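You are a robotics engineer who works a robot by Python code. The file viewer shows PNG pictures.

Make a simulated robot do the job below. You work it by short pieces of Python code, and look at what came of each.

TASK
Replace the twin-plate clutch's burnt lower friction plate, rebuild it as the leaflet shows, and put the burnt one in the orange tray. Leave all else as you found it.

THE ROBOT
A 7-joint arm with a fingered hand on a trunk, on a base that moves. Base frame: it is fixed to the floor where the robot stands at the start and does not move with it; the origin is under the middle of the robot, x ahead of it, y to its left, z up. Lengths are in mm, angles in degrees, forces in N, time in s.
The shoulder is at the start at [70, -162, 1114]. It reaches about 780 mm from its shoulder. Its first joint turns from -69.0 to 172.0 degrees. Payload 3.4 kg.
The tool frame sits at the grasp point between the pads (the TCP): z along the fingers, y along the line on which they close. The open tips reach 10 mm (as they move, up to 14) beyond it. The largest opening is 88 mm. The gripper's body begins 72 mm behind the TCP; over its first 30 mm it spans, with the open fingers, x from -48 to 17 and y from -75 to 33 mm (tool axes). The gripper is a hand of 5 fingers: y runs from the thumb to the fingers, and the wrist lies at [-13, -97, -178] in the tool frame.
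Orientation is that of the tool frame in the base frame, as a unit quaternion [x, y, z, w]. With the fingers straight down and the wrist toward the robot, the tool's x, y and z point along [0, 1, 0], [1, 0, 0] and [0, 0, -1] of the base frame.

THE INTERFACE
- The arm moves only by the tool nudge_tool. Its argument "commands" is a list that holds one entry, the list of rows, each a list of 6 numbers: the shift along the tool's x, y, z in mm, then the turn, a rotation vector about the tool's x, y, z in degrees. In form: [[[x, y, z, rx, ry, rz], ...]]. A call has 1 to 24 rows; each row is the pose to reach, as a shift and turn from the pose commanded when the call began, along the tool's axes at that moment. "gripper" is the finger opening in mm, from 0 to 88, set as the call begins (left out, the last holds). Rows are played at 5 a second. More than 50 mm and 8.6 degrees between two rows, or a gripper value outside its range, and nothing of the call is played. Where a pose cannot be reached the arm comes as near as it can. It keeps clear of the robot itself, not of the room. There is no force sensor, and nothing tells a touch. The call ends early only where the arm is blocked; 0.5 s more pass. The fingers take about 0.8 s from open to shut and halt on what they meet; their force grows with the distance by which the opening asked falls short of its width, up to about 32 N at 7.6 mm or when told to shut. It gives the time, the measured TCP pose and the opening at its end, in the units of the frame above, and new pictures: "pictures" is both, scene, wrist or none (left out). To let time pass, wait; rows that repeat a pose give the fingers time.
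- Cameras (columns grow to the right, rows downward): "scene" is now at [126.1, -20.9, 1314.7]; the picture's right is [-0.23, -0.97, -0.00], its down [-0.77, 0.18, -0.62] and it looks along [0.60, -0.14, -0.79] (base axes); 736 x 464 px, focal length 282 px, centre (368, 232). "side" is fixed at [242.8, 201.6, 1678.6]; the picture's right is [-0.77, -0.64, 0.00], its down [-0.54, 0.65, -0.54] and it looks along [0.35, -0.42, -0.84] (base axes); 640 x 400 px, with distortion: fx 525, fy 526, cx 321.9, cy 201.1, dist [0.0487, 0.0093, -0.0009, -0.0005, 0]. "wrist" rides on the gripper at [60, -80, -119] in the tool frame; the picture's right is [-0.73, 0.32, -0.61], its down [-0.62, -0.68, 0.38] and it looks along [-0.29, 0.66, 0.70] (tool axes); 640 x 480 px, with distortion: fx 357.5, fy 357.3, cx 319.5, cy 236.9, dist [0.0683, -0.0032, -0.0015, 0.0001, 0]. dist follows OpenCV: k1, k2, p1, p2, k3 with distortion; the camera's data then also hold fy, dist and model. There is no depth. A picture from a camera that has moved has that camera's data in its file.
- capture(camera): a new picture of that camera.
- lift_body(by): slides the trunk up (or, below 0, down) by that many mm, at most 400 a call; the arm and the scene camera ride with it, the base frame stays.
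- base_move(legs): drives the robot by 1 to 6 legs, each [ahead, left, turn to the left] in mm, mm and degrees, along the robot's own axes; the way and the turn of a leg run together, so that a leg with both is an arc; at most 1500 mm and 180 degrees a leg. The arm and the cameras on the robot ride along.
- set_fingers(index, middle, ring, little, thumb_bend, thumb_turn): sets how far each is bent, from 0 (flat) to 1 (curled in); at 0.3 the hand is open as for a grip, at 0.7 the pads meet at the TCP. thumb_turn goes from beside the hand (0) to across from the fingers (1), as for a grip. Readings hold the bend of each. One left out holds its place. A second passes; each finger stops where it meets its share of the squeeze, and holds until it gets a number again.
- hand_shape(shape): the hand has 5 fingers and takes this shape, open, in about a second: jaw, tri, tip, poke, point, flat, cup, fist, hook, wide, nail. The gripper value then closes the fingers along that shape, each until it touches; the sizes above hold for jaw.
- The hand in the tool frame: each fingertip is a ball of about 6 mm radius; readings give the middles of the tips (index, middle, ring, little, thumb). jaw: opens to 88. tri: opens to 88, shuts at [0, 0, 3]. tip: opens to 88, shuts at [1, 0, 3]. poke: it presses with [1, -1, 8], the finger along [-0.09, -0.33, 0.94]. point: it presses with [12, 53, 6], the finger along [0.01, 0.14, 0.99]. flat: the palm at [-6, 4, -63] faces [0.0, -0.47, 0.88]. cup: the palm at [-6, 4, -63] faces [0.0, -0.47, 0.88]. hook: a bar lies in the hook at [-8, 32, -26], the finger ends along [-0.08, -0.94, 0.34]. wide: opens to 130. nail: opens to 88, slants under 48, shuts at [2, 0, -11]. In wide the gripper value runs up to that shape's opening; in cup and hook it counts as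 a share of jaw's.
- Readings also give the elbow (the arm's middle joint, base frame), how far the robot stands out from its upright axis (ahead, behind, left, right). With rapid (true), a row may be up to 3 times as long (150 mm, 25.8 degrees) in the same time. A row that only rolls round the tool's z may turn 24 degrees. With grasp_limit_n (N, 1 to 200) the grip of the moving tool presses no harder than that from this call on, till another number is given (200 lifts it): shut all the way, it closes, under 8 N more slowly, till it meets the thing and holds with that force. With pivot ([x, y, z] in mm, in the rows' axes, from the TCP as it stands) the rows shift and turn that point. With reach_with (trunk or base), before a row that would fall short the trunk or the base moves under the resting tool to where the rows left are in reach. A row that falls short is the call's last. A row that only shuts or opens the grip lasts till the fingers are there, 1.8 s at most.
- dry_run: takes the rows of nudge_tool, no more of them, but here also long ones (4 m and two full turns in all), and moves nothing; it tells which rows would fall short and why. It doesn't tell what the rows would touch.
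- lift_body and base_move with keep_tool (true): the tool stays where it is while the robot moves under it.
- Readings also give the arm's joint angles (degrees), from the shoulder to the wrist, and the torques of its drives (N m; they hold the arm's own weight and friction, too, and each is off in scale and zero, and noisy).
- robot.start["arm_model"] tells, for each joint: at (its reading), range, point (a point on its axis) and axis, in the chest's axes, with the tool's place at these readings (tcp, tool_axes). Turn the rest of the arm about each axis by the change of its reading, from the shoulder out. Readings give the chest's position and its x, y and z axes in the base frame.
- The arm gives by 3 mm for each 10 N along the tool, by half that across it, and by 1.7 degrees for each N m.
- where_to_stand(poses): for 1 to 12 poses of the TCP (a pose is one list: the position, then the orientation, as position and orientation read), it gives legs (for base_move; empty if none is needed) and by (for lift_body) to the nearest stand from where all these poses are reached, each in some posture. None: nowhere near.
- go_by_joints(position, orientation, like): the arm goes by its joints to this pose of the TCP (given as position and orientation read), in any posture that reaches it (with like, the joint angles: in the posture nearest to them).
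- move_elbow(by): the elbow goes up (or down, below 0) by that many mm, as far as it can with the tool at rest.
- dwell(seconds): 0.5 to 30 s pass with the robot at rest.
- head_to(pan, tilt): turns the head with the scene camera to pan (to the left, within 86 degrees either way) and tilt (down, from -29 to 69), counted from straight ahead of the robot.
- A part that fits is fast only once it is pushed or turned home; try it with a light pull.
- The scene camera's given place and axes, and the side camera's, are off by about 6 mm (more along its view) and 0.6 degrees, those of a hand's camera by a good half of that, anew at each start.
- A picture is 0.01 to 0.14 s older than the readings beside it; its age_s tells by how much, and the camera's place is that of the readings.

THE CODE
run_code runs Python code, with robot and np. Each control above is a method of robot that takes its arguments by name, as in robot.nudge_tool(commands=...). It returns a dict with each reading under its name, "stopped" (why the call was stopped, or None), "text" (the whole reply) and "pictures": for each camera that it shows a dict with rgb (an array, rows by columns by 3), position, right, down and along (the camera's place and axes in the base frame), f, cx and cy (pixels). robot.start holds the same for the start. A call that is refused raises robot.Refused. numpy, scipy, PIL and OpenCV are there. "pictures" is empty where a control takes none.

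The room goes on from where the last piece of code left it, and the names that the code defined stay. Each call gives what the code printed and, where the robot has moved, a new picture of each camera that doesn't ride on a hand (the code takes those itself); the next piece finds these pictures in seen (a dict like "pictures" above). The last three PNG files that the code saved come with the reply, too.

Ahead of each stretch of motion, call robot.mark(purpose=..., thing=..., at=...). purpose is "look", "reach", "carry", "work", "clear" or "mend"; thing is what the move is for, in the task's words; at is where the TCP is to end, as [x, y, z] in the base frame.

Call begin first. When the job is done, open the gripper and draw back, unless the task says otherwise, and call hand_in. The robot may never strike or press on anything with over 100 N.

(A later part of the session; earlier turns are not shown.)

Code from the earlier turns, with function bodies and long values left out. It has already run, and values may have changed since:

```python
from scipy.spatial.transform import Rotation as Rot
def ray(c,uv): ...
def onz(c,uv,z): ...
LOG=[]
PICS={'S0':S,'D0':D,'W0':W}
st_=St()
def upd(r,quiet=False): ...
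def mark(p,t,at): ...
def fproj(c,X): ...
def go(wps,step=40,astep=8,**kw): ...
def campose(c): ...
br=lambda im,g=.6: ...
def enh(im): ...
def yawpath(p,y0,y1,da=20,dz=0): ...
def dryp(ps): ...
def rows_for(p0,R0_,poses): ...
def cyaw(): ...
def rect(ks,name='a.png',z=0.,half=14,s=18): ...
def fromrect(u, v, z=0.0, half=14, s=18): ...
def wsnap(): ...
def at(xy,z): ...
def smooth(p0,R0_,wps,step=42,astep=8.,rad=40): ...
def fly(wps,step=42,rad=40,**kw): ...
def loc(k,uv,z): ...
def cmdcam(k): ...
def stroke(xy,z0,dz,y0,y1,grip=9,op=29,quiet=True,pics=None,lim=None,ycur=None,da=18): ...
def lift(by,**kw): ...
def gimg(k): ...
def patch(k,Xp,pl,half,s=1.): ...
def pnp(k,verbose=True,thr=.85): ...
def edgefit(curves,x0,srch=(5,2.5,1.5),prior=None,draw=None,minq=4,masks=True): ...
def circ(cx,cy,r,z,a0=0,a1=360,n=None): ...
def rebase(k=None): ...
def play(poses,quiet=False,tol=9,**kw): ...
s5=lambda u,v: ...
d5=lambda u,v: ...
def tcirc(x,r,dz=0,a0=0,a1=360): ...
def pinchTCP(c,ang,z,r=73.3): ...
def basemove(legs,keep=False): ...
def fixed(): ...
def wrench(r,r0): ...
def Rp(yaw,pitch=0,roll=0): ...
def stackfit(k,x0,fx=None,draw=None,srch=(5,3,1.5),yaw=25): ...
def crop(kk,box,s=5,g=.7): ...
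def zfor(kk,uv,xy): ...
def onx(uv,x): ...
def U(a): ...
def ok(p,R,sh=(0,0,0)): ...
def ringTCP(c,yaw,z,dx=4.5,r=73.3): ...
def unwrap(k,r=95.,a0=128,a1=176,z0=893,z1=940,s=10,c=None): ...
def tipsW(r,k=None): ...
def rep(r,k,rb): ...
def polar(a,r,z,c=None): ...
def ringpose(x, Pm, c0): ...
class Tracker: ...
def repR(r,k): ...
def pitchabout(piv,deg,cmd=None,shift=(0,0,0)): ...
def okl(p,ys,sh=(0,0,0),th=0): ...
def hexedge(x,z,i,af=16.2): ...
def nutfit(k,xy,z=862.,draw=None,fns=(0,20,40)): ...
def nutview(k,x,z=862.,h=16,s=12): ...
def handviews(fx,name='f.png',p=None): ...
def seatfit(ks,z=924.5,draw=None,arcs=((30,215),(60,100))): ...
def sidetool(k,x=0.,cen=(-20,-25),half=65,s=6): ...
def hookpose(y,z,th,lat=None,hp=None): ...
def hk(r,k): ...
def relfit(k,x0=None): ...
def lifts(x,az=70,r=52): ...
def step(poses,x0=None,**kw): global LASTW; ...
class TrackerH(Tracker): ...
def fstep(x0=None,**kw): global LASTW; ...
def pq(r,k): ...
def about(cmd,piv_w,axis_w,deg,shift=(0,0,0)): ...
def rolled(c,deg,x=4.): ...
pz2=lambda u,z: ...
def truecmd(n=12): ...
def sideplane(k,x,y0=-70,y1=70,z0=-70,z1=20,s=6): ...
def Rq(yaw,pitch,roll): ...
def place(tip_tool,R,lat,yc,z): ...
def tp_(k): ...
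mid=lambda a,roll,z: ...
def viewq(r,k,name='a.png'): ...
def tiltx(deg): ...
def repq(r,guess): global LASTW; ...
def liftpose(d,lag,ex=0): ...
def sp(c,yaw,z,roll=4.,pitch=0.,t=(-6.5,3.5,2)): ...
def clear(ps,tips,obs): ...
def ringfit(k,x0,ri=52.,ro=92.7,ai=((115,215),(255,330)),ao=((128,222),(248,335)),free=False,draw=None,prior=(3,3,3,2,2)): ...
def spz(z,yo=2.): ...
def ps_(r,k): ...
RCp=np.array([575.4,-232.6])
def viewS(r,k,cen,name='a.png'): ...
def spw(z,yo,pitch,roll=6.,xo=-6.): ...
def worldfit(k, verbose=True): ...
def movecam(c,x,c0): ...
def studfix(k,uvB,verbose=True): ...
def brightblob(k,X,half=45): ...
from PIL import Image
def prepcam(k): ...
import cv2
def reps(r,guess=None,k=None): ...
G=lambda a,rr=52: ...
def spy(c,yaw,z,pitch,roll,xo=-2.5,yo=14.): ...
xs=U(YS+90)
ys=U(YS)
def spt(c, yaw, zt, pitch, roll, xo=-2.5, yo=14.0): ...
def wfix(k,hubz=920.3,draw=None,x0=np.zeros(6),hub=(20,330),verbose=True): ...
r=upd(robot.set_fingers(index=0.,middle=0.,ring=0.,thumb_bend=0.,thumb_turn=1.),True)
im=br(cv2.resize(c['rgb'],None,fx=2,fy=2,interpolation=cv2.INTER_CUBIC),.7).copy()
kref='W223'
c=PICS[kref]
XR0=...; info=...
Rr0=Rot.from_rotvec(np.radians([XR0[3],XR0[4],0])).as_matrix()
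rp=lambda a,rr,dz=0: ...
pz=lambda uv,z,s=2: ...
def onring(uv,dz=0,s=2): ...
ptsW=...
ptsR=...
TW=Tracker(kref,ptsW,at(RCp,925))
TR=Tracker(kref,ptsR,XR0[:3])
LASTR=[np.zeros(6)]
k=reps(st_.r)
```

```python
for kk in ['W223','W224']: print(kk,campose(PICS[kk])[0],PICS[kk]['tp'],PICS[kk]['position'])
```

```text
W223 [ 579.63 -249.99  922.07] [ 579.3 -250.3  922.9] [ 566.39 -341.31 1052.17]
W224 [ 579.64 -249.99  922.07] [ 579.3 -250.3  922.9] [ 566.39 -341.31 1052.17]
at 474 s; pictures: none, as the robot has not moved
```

```python
P0=st_.cmd[0]+np.array([.5,-5.,0]); R0=st_.cmd[1].copy()
mark('carry','pressure ring',P0+[0,0,16])
r=go([(P0+[0,0,2],R0),(P0+[0,0,9],R0)],step=3,quiet=True,tol=16); k=reps(r)
r=go([(P0+[0,0,16],R0)],step=2.4,quiet=True,tol=16); k=reps(r,guess=[LASTR[0],LASTR[0]+[0,0,2.5,0,0,0],LASTR[0]+[0,0,5,0,0,0]])
Image.fromarray(PICS[k]['rgb']).resize((1280,960),Image.LANCZOS).save('b.png')
```

```text
W225 lag [-4.1  1.8  8.4] F [-1.   6.1 13.5] | i,m,r,t x [  8.7  -7.3 -21.   -2.5] y [ 46.7  48.   41.9 -44.7] z [926.5 916.9 920.2 919.1] t 475.1
    tips [[0.9, 65.6, -7.9], [-15.9, 67.4, 0.0], [-29.3, 61.1, -4.2], [-11.2, -25.3, 4.0]] [0.18, 0.17, 0.2, 0.0, 0.32, 1.0]
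    world [-0.28  0.55 -0.5   0.16 -0.07 -0.12] 0.08 ring [ 0.06  0.03  0.15  0.05 -0.09 -0.  ] 0.061 gap fingers 6.3 thumb 6.0 +x 10.2 -x 2.1 low edge -1.0 | tips: above bottom [ 7.3 -1.1  3.3  1. ] rho [45.6 46.7 45.3 46.8]
W226 lag [-3.7  1.9 11.5] F [-5.2  3.6 16.1] | i,m,r,t x [  8.3  -9.2 -21.4  -2.4] y [ 46.6  47.5  41.7 -46.8] z [929.6 920.3 923.3 923.5] t 475.9
    tips [[0.9, 65.6, -7.9], [-17.4, 67.1, -0.4], [-29.3, 61.1, -4.2], [-10.7, -27.2, 4.0]] [0.18, 0.18, 0.2, 0.0, 0.32, 1.0]
    world [ 0.58 -0.66  1.12  0.02 -0.04 -0.16] 0.086 ring [ 0.31  0.06  3.27  0.14 -2.91  0.01] 0.091 gap fingers 8.2 thumb 10.2 +x 11.0 -x 7.5 low edge 5.7 | tips: above bottom [ 8.6 -0.1  3.2  1.1] rho [45.7 46.8 45.3 48.5]
at 476 s; pictures: scene, side, b.png
```

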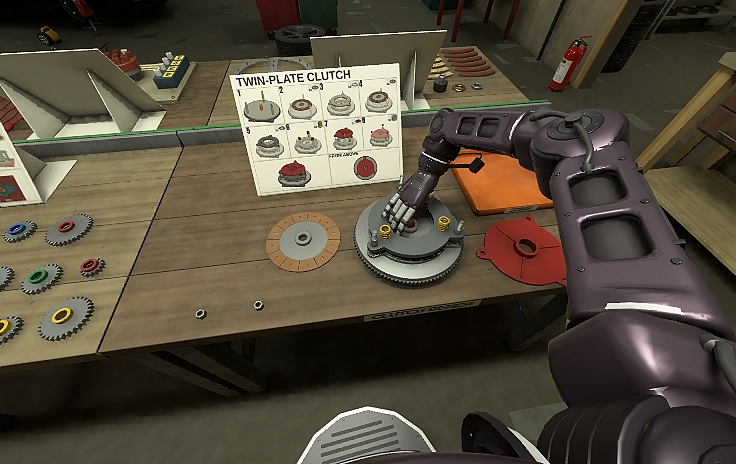

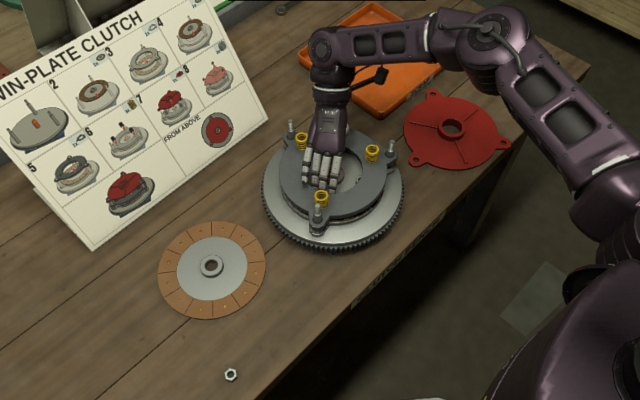

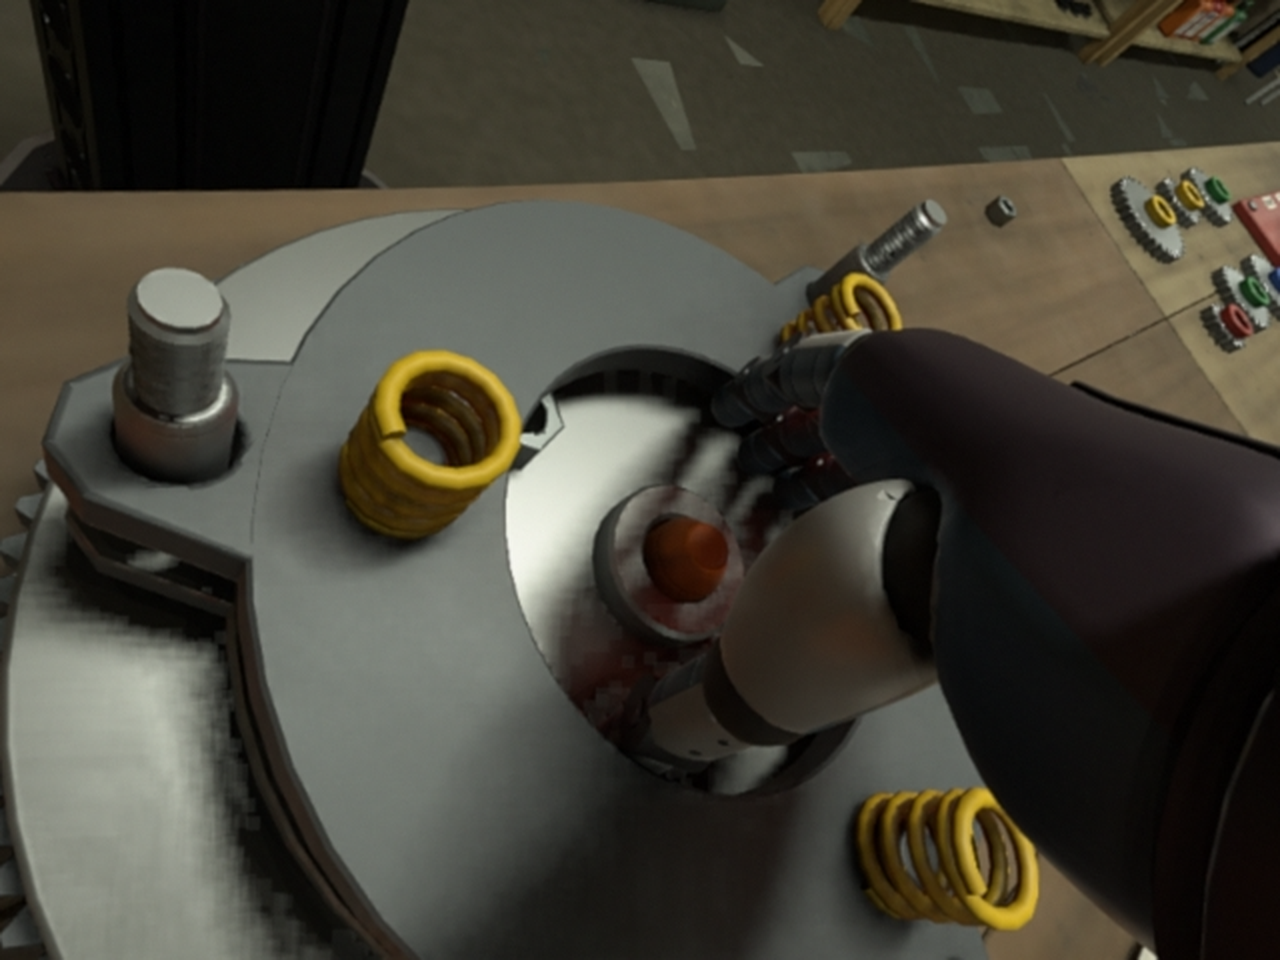

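```python
P1=P0-2.5*xs
mark('carry','pressure ring',P1+[0,0,26])
r=go([(P1+[0,0,26],R0)],step=2.6,quiet=True,tol=18)
def gs(dz): return [LASTR[0]+[0,0,d,0,0,0] for d in (dz,dz-2.5,dz-5,dz+1.5)]
k=reps(r,guess=gs(10))
Image.fromarray(PICS[k]['rgb']).resize((1280,960),Image.LANCZOS).save('b.png')
```

```text
W227 lag [-5.2  2.  10.8] F [-8.5 -0.2 15.8] | i,m,r,t x [  7.3  -9.9 -21.6  -3.3] y [ 46.6  45.9  42.2 -44.7] z [940.3 930.6 933.7 933.8] t 477.2
    tips [[0.9, 65.6, -7.9], [-17.2, 65.6, 0.1], [-28.6, 61.6, -3.9], [-10.5, -25.0, 4.2]] [0.17, 0.18, 0.2, 0.0, 0.32, 1.0]
    world [ 0.75  0.8   0.15  0.1   0.05 -0.02] 0.109 ring [-0.16  0.17 13.16  1.7  -7.37 -0.04] 0.159 gap fingers 17.5 thumb 20.8 +x 16.6 -x 21.6 low edge 13.9 | tips: above bottom [10.6  0.1  2.5  0.8] rho [45.1 45.1 45.4 46.6]
at 477 s; pictures: scene, side, b.png
```

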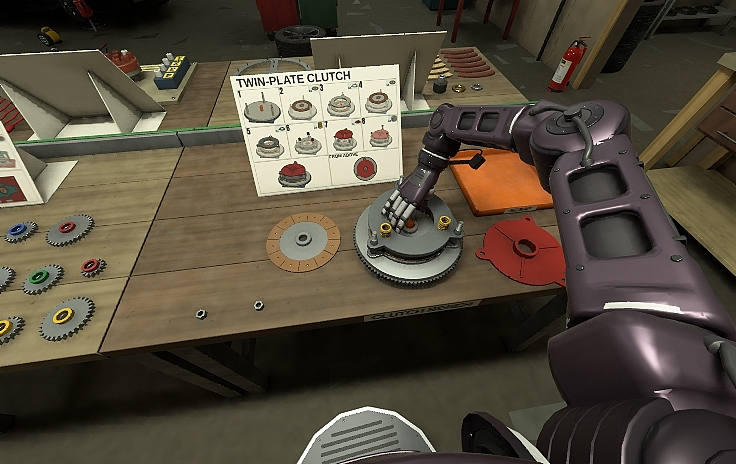

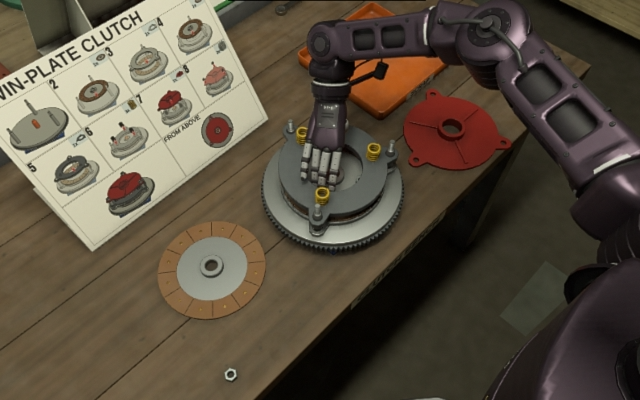

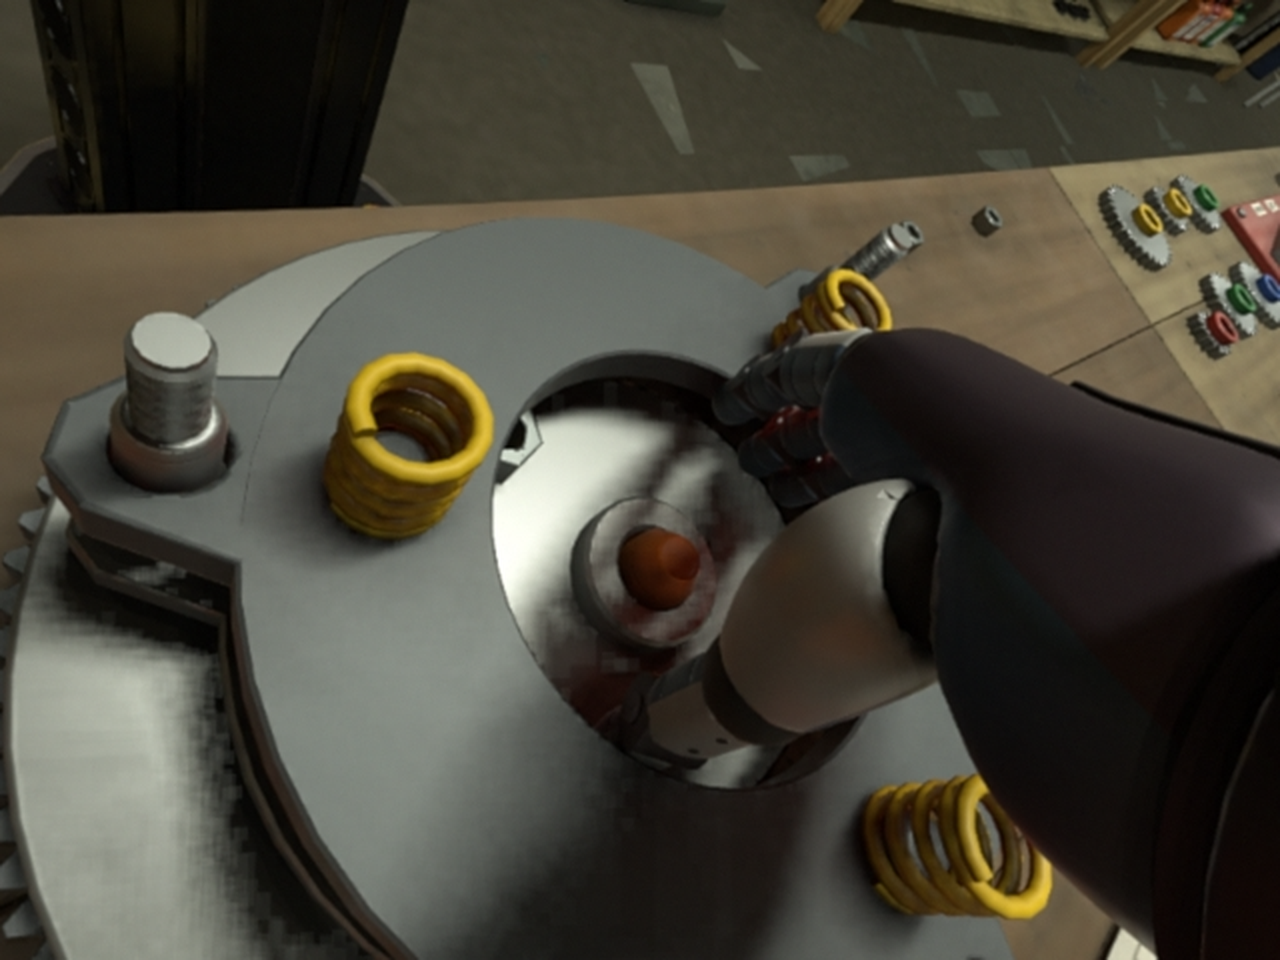

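```python
def rotabout(p,R,c,ax,deg):
    Q=Rot.from_rotvec(np.radians(deg)*np.array(ax,float)).as_matrix(); return (c+Q@(p-c),Q@R)
cf=P1+R0@np.array([-15,64,-3.])
P2,R2=rotabout(P1+4.5*xs,R0,cf+4.5*xs,[0,0,1],-8.5)
mark('mend','pressure ring',P2+[0,0,9])
r=go([(P1+2*xs+[0,0,12],R0),(P2+[0,0,9],R2)],step=3.5,astep=3,quiet=True,tol=18)
k=reps(r,guess=[np.zeros(6),np.array([.3,0,1.5,0,-1.5,0]),np.array([.3,0,3.2,0,-2.9,0])])
Image.fromarray(PICS[k]['rgb']).resize((1280,960),Image.LANCZOS).save('b.png')
```

```text
W228 lag [0.8 5.9 6.3] F [ 0.6 11.3  9.5] | i,m,r,t x [ 12.4   2.1 -20.   -7.1] y [ 47.   47.3  41.8 -44.6] z [929.3 919.5 925.2 923.9] t 479.4
    tips [[9.2, 66.5, -7.9], [-1.8, 69.1, 0.8], [-23.8, 66.8, -6.9], [-25.4, -20.4, -0.3]] [0.18, 0.15, 0.15, 0.0, 0.32, 1.0]
    world [ 0.34 -0.09 -0.09  0.15  0.02 -0.04] 0.143 ring [-0.23  0.45  2.81 -3.49 -3.92 -0.14] 0.253 gap fingers 4.5 thumb 13.1 +x 11.3 -x 6.3 low edge 0.0 | tips: above bottom [11.3  2.1  8.4 -0.7] rho [46.5 45.9 44.6 46.8]
at 479 s; pictures: scene, side, b.png
```

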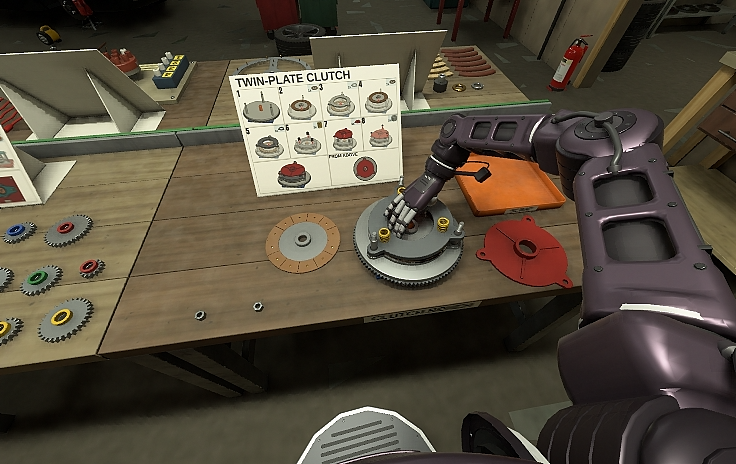

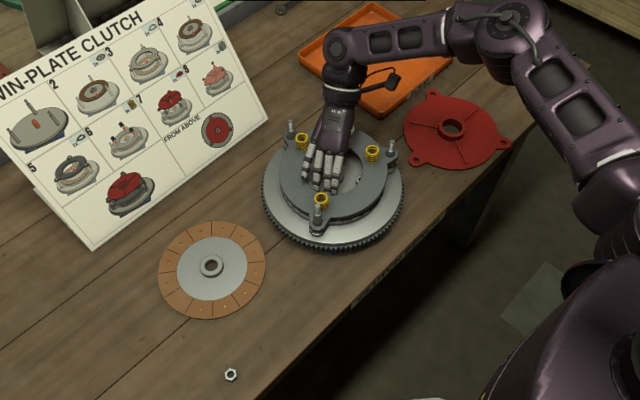

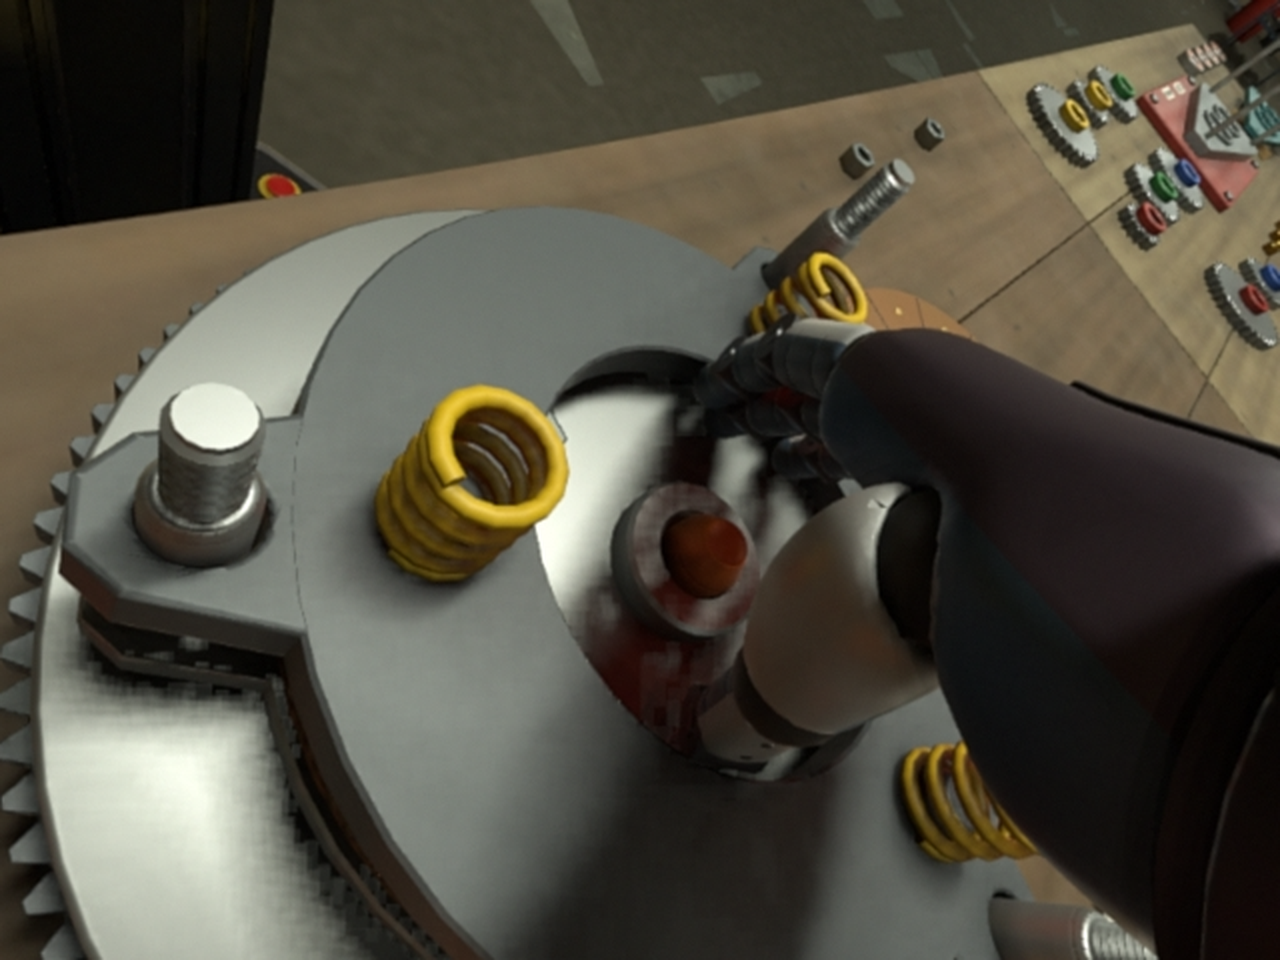

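```python
p,R=st_.cmd; cf=p+R@np.array([-5,67,-4.]); 
P3,R3=about((p,R),cf,R[:,0]*[1,1,0]/np.linalg.norm(R[:2,0]),-4.5,shift=-3*ys+[0,0,-5.])
print(P3-p,(P3+R3@np.array([-25,-20,0]))-(p+R@np.array([-25,-20,0])))
mark('mend','pressure ring',P3)
r=go([(P3,R3)],step=3,astep=2,quiet=True,tol=18)
k=reps(r,guess=[np.zeros(6),LASTR[0],LASTR[0]/2])
r=upd(robot.set_fingers(index=.34,middle=.34,ring=.36,thumb_bend=.56,thumb_turn=1.),True); k=reps(r,guess=[np.zeros(6),LASTR[0]])
Image.fromarray(PICS[k]['rgb']).resize((1280,960),Image.LANCZOS).save('b.png')
```

```text
[  1.36  -2.52 -10.27] [  1.32  -2.4  -11.83]
W229 lag [-4.2  2.7  0.1] F [-1.9 10.1 -1.8] | i,m,r,t x [ 11.4  -8.6 -19.   -9.3] y [ 45.7  47.7  42.6 -42. ] z [931.9 919.2 927.2 922. ] t 480.7
    tips [[2.5, 66.3, -10.5], [-18.0, 71.1, 0.5], [-28.3, 67.7, -8.5], [-31.6, -17.4, -4.4]] [0.17, 0.13, 0.14, 0.0, 0.34, 1.0]
    world [-0.45  0.85  0.46  0.03 -0.2  -0.14] 0.153 ring [ 0.26  0.63 -0.1   1.16 -0.09 -0.5 ] 0.253 gap fingers 6.9 thumb 4.9 +x 9.5 -x 2.3 low edge -0.7 | tips: above bottom [12.   0.7  9.5  5.4] rho [45.  45.8 44.1 45.4]
W230 lag [ 6. -5. -3.] F [13.7 -2.5 -1.5] | i,m,r,t x [  9.    4.  -21.1  14.1] y [ 33.3  48.7  36.7 -34.9] z [920.2 919.2 923.4 924.9] t 482.0
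    tips [[5.7, 45.2, 4.2], [2.8, 61.1, 5.0], [-23.3, 52.8, -1.5], [1.6, -23.0, -1.2]] [0.33, 0.2, 0.27, 0.0, 0.39, 0.99]
    world [-0.19  0.22 -0.19  0.03 -0.09 -0.16] 0.104 ring [ 0.17 -0.57  0.25  2.21  0.47 -0.5 ] 0.184 gap fingers 8.4 thumb 4.1 +x 9.8 -x 2.6 low edge -1.1 | tips: above bottom [-0.2 -1.5  4.9  6.9] rho [32.6 46.9 41.1 39. ]
at 482 s; pictures: scene, side, b.png
```

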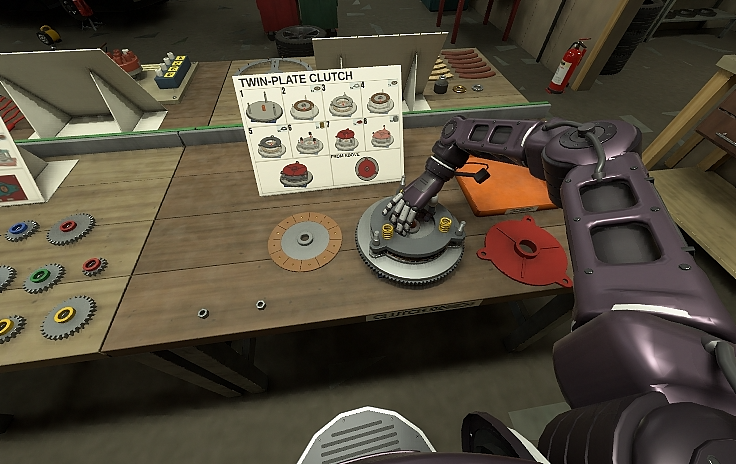

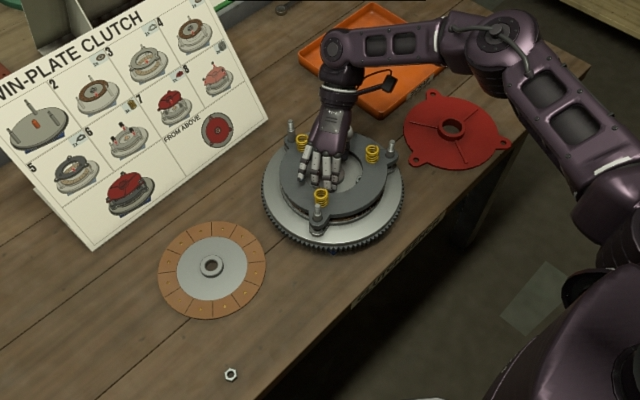

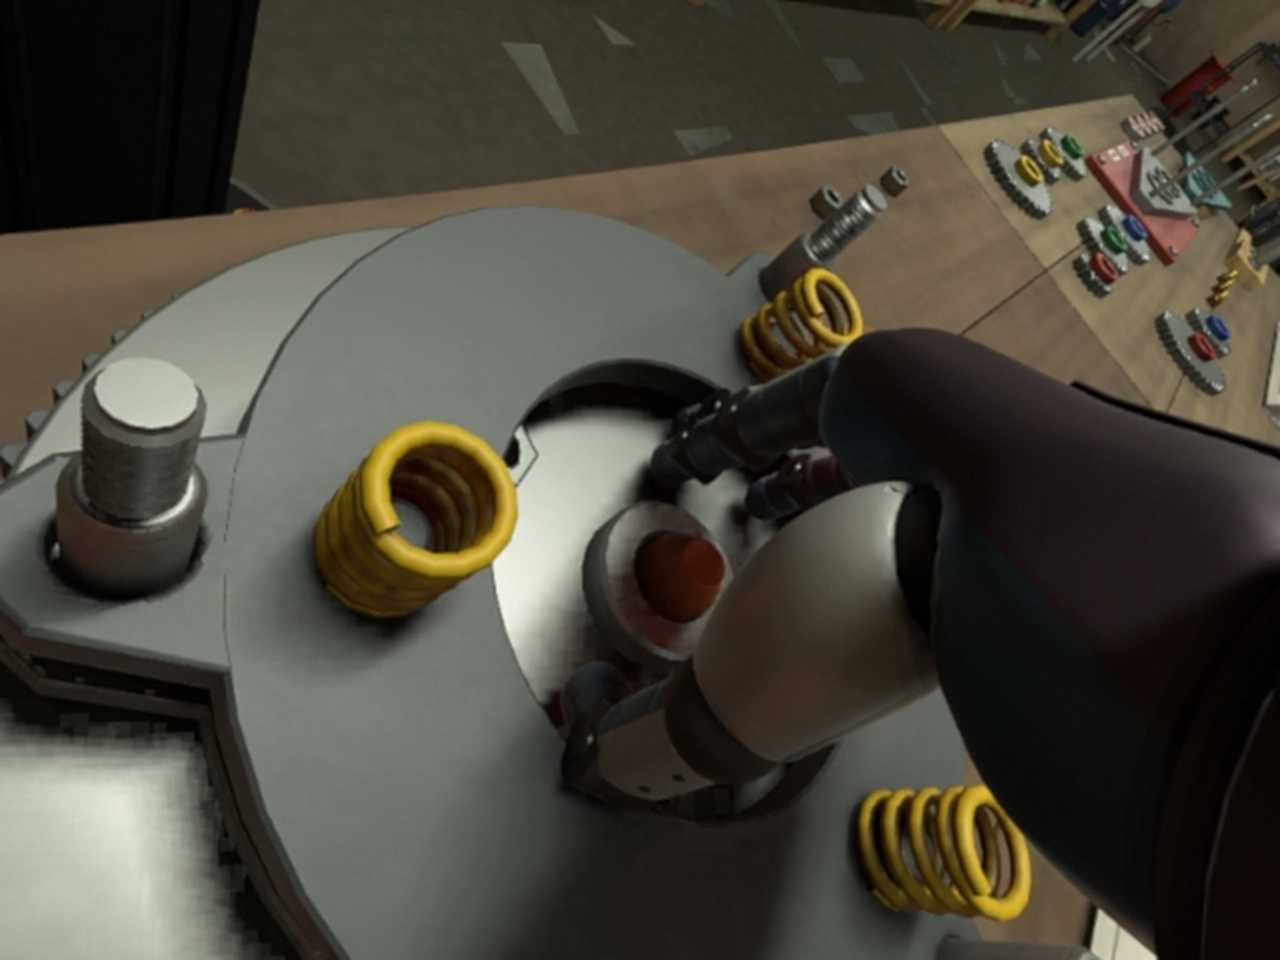

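```python
YS=97.; xs=U(YS+90); ys=U(YS); BS=np.c_[xs,ys,[0,0,1]]
G1=lambda z:spt(RCp,YS,z,.5,4,xo=-2.7,yo=8.)
mark('mend','pressure ring',G1(921)[0])
r=go([G1(927)],step=4,astep=5,quiet=True,tol=14); rb=r; k=wsnap(); wfix(k); ps_(r,k)
r=upd(robot.set_fingers(index=.29,middle=.29,ring=.31,thumb_bend=.42,thumb_turn=1.),True); k=wsnap(); wfix(k); ps_(r,k)
print(ringfit(k,[575.6,-232,931.5,0,4.6],ro=95,prior=(3,3,1,1,.5),draw=('b.png',1100)))
```

```text
W231 wfix [-1.98  0.17 -0.86  0.2  -0.16  0.08] 11:0.27 9:0.27 12:0.33 14:0.08 tcp-reading [ 1.3 -0.4  0.6] tcp-cmd [ 0.6 -3.   0. ]
W231 lag [ 0.1  1.7 -0. ] F [0. 0. 0.] | i,m,r,t x [  8.3   9.  -19.1   2.4] y [ 33.9  45.1  39.2 -32.7] z [923.1 921.7 925.1 933. ] t 483.5
    tips [[5.5, 43.6, 4.0], [6.0, 54.9, 5.3], [-21.7, 48.8, -0.2], [0.5, -23.0, -5.8]] [0.35, 0.25, 0.31, 0.0, 0.38, 0.99]
W232 wfix [ 0.03  0.51  0.48  0.07 -0.18 -0.02] 9:0.19 9:0.36 18:0.29 14:0.14 tcp-reading [ 1.3 -0.1 -0.3] tcp-cmd [ 1.2 -0.4  0.3]
W232 lag [ 1.  -0.7 -0.3] F [ 1.2 -1.5  0.1] | i,m,r,t x [  6.9  -5.9 -20.9   1.9] y [ 43.   39.4  40.8 -41.8] z [925.7 920.8 925.4 925.9] t 484.9
    tips [[5.2, 50.2, 1.8], [-8.0, 46.6, 5.7], [-22.6, 48.0, -0.1], [0.3, -34.5, 1.6]] [0.29, 0.33, 0.32, 0.0, 0.38, 0.98]
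(array([ 576.12, -231.87,  930.68,   -1.65,    4.53]), '16:0.18 5:0.25 16:0.19 1:0.42')
at 485 s; pictures: scene, side, b.png
```

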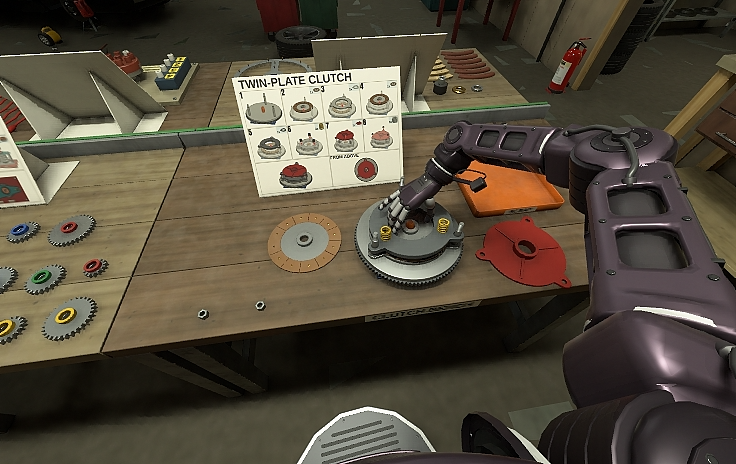

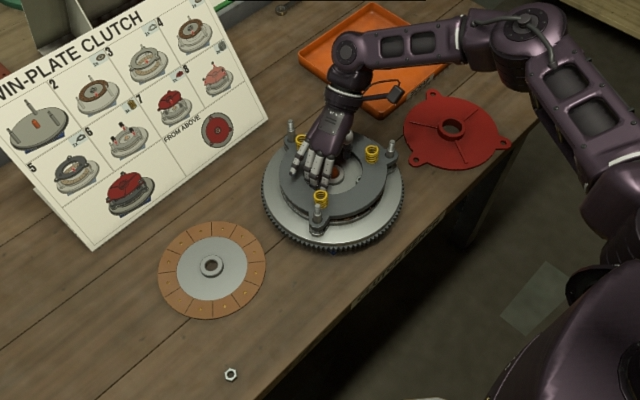

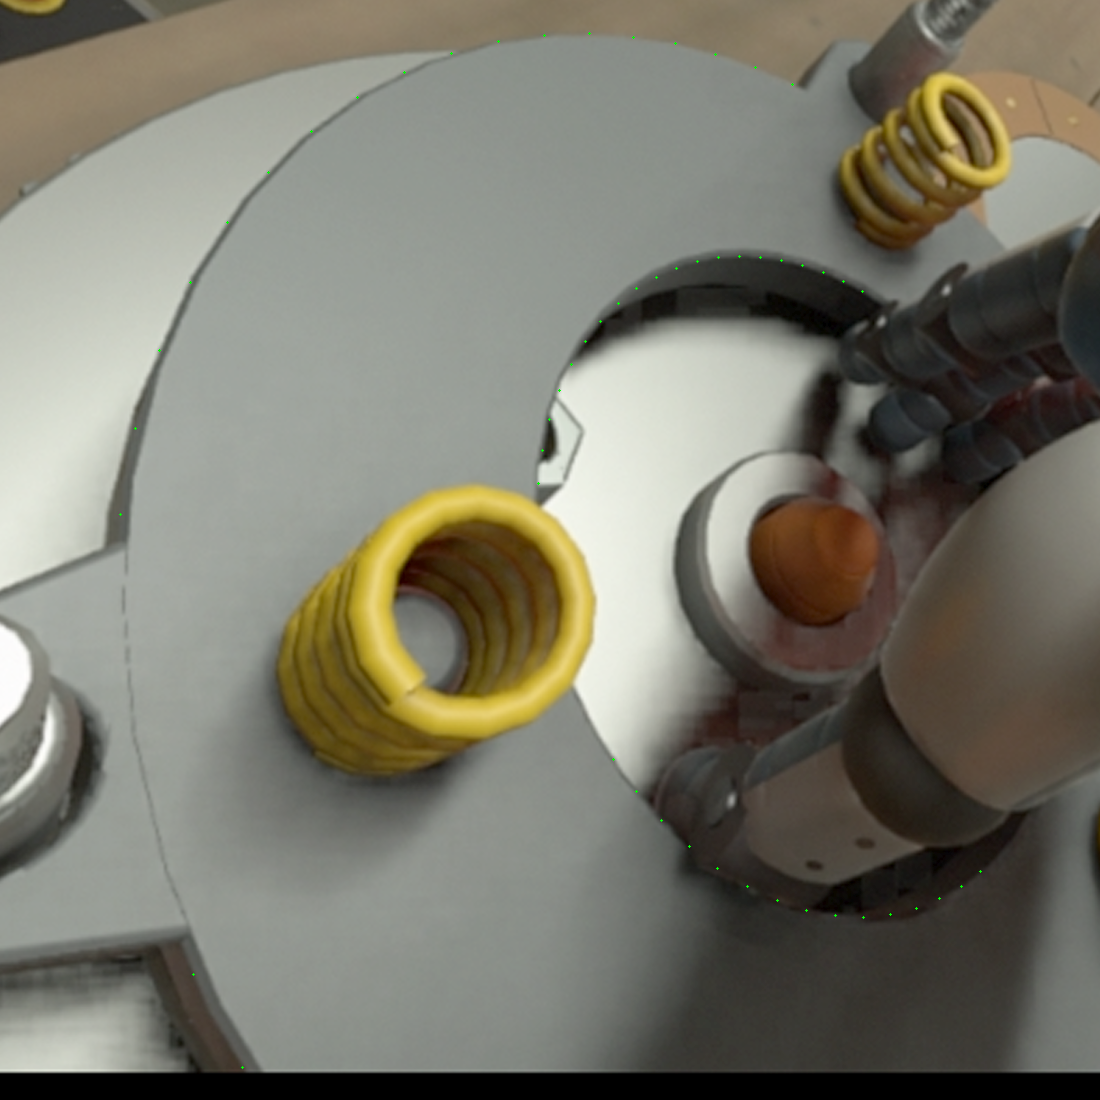

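```python
r=upd(robot.set_fingers(index=.265,middle=.265,ring=.29),True); k=wsnap(); wfix(k,verbose=False); ps_(r,k); rb=r
G1=lambda z:spt(RCp,YS,z,0.,4,xo=-3.7,yo=9.)
r=go([G1(920.)],step=3.5,quiet=True,tol=14); k=wsnap(); wfix(k,verbose=False); ps_(r,k)
```

```text
W233 lag [-0.3  4.3 -0.8] F [2.8 6.3 0.9] | i,m,r,t x [  7.9  -7.  -20.5   1.2] y [ 38.   43.7  40.7 -42.4] z [925.2 924.  926.5 926.4] t 485.8
    tips [[5.2, 50.3, 2.2], [-9.8, 56.0, 2.1], [-23.1, 53.0, -1.4], [-1.8, -30.1, 1.8]] [0.28, 0.25, 0.28, 0.0, 0.37, 1.0]
W234 lag [ 1.8  1.3 -5.2] F [ 2.1 -4.  -8.5] | i,m,r,t x [  7.   -6.9 -22.2   2.2] y [ 40.   43.   39.9 -40.3] z [923.4 921.3 923.  923.3] t 486.9
    tips [[5.2, 50.3, 2.2], [-8.8, 53.3, 3.4], [-24.0, 50.2, 0.7], [0.4, -30.1, 1.9]] [0.28, 0.27, 0.31, 0.0, 0.37, 0.99]
at 487 s; pictures: scene, side
```

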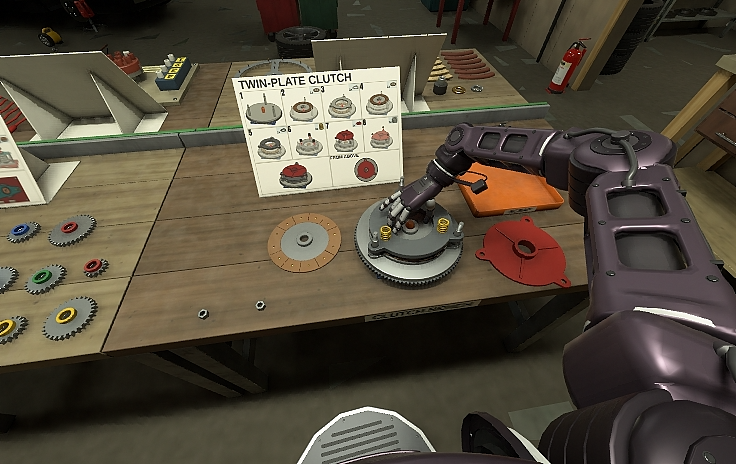

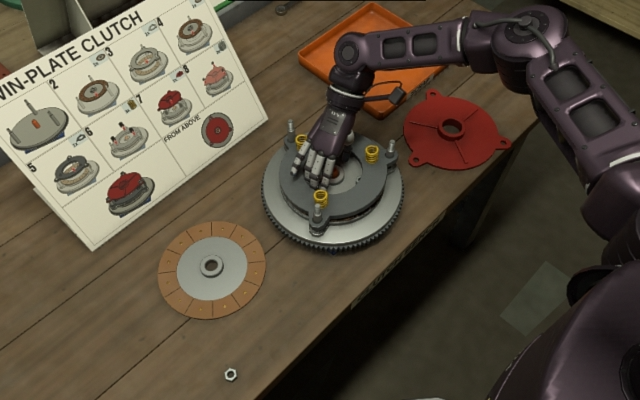

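```python
mark('work','pressure ring',st_.cmd[0])
r=upd(robot.set_fingers(index=.215,middle=.23,ring=.255,thumb_bend=0.,thumb_turn=1.),True); k=wsnap(); wfix(k); ps_(r,k)
fx=viewS(r,k,at(RCp,925))
Image.fromarray(PICS[k]['rgb']).resize((1280,960),Image.LANCZOS).save('b.png')
```

```text
W235 wfix [-0.84  1.89  0.34  0.29 -0.06  0.1 ] 16:0.41 10:0.16 12:0.28 14:0.16 tcp-reading [ 0.6 -1.9  1.5] tcp-cmd [ 2.2 -3.8  4.5]
W235 lag [ 1.6  2.7 -4.5] F [-0.3 -2.8 -9. ] | i,m,r,t x [  6.9  -7.2 -22.2   3.2] y [ 45.3  44.1  39.3 -46.8] z [925.5 921.6 922.2 919.5] t 488.1
    tips [[4.9, 57.0, -0.5], [-9.5, 55.8, 2.5], [-24.3, 50.9, 0.9], [1.1, -35.1, 5.0]] [0.24, 0.26, 0.3, 0.0, 0.33, 0.99]
at 488 s; pictures: scene, side, a.png, b.png
```

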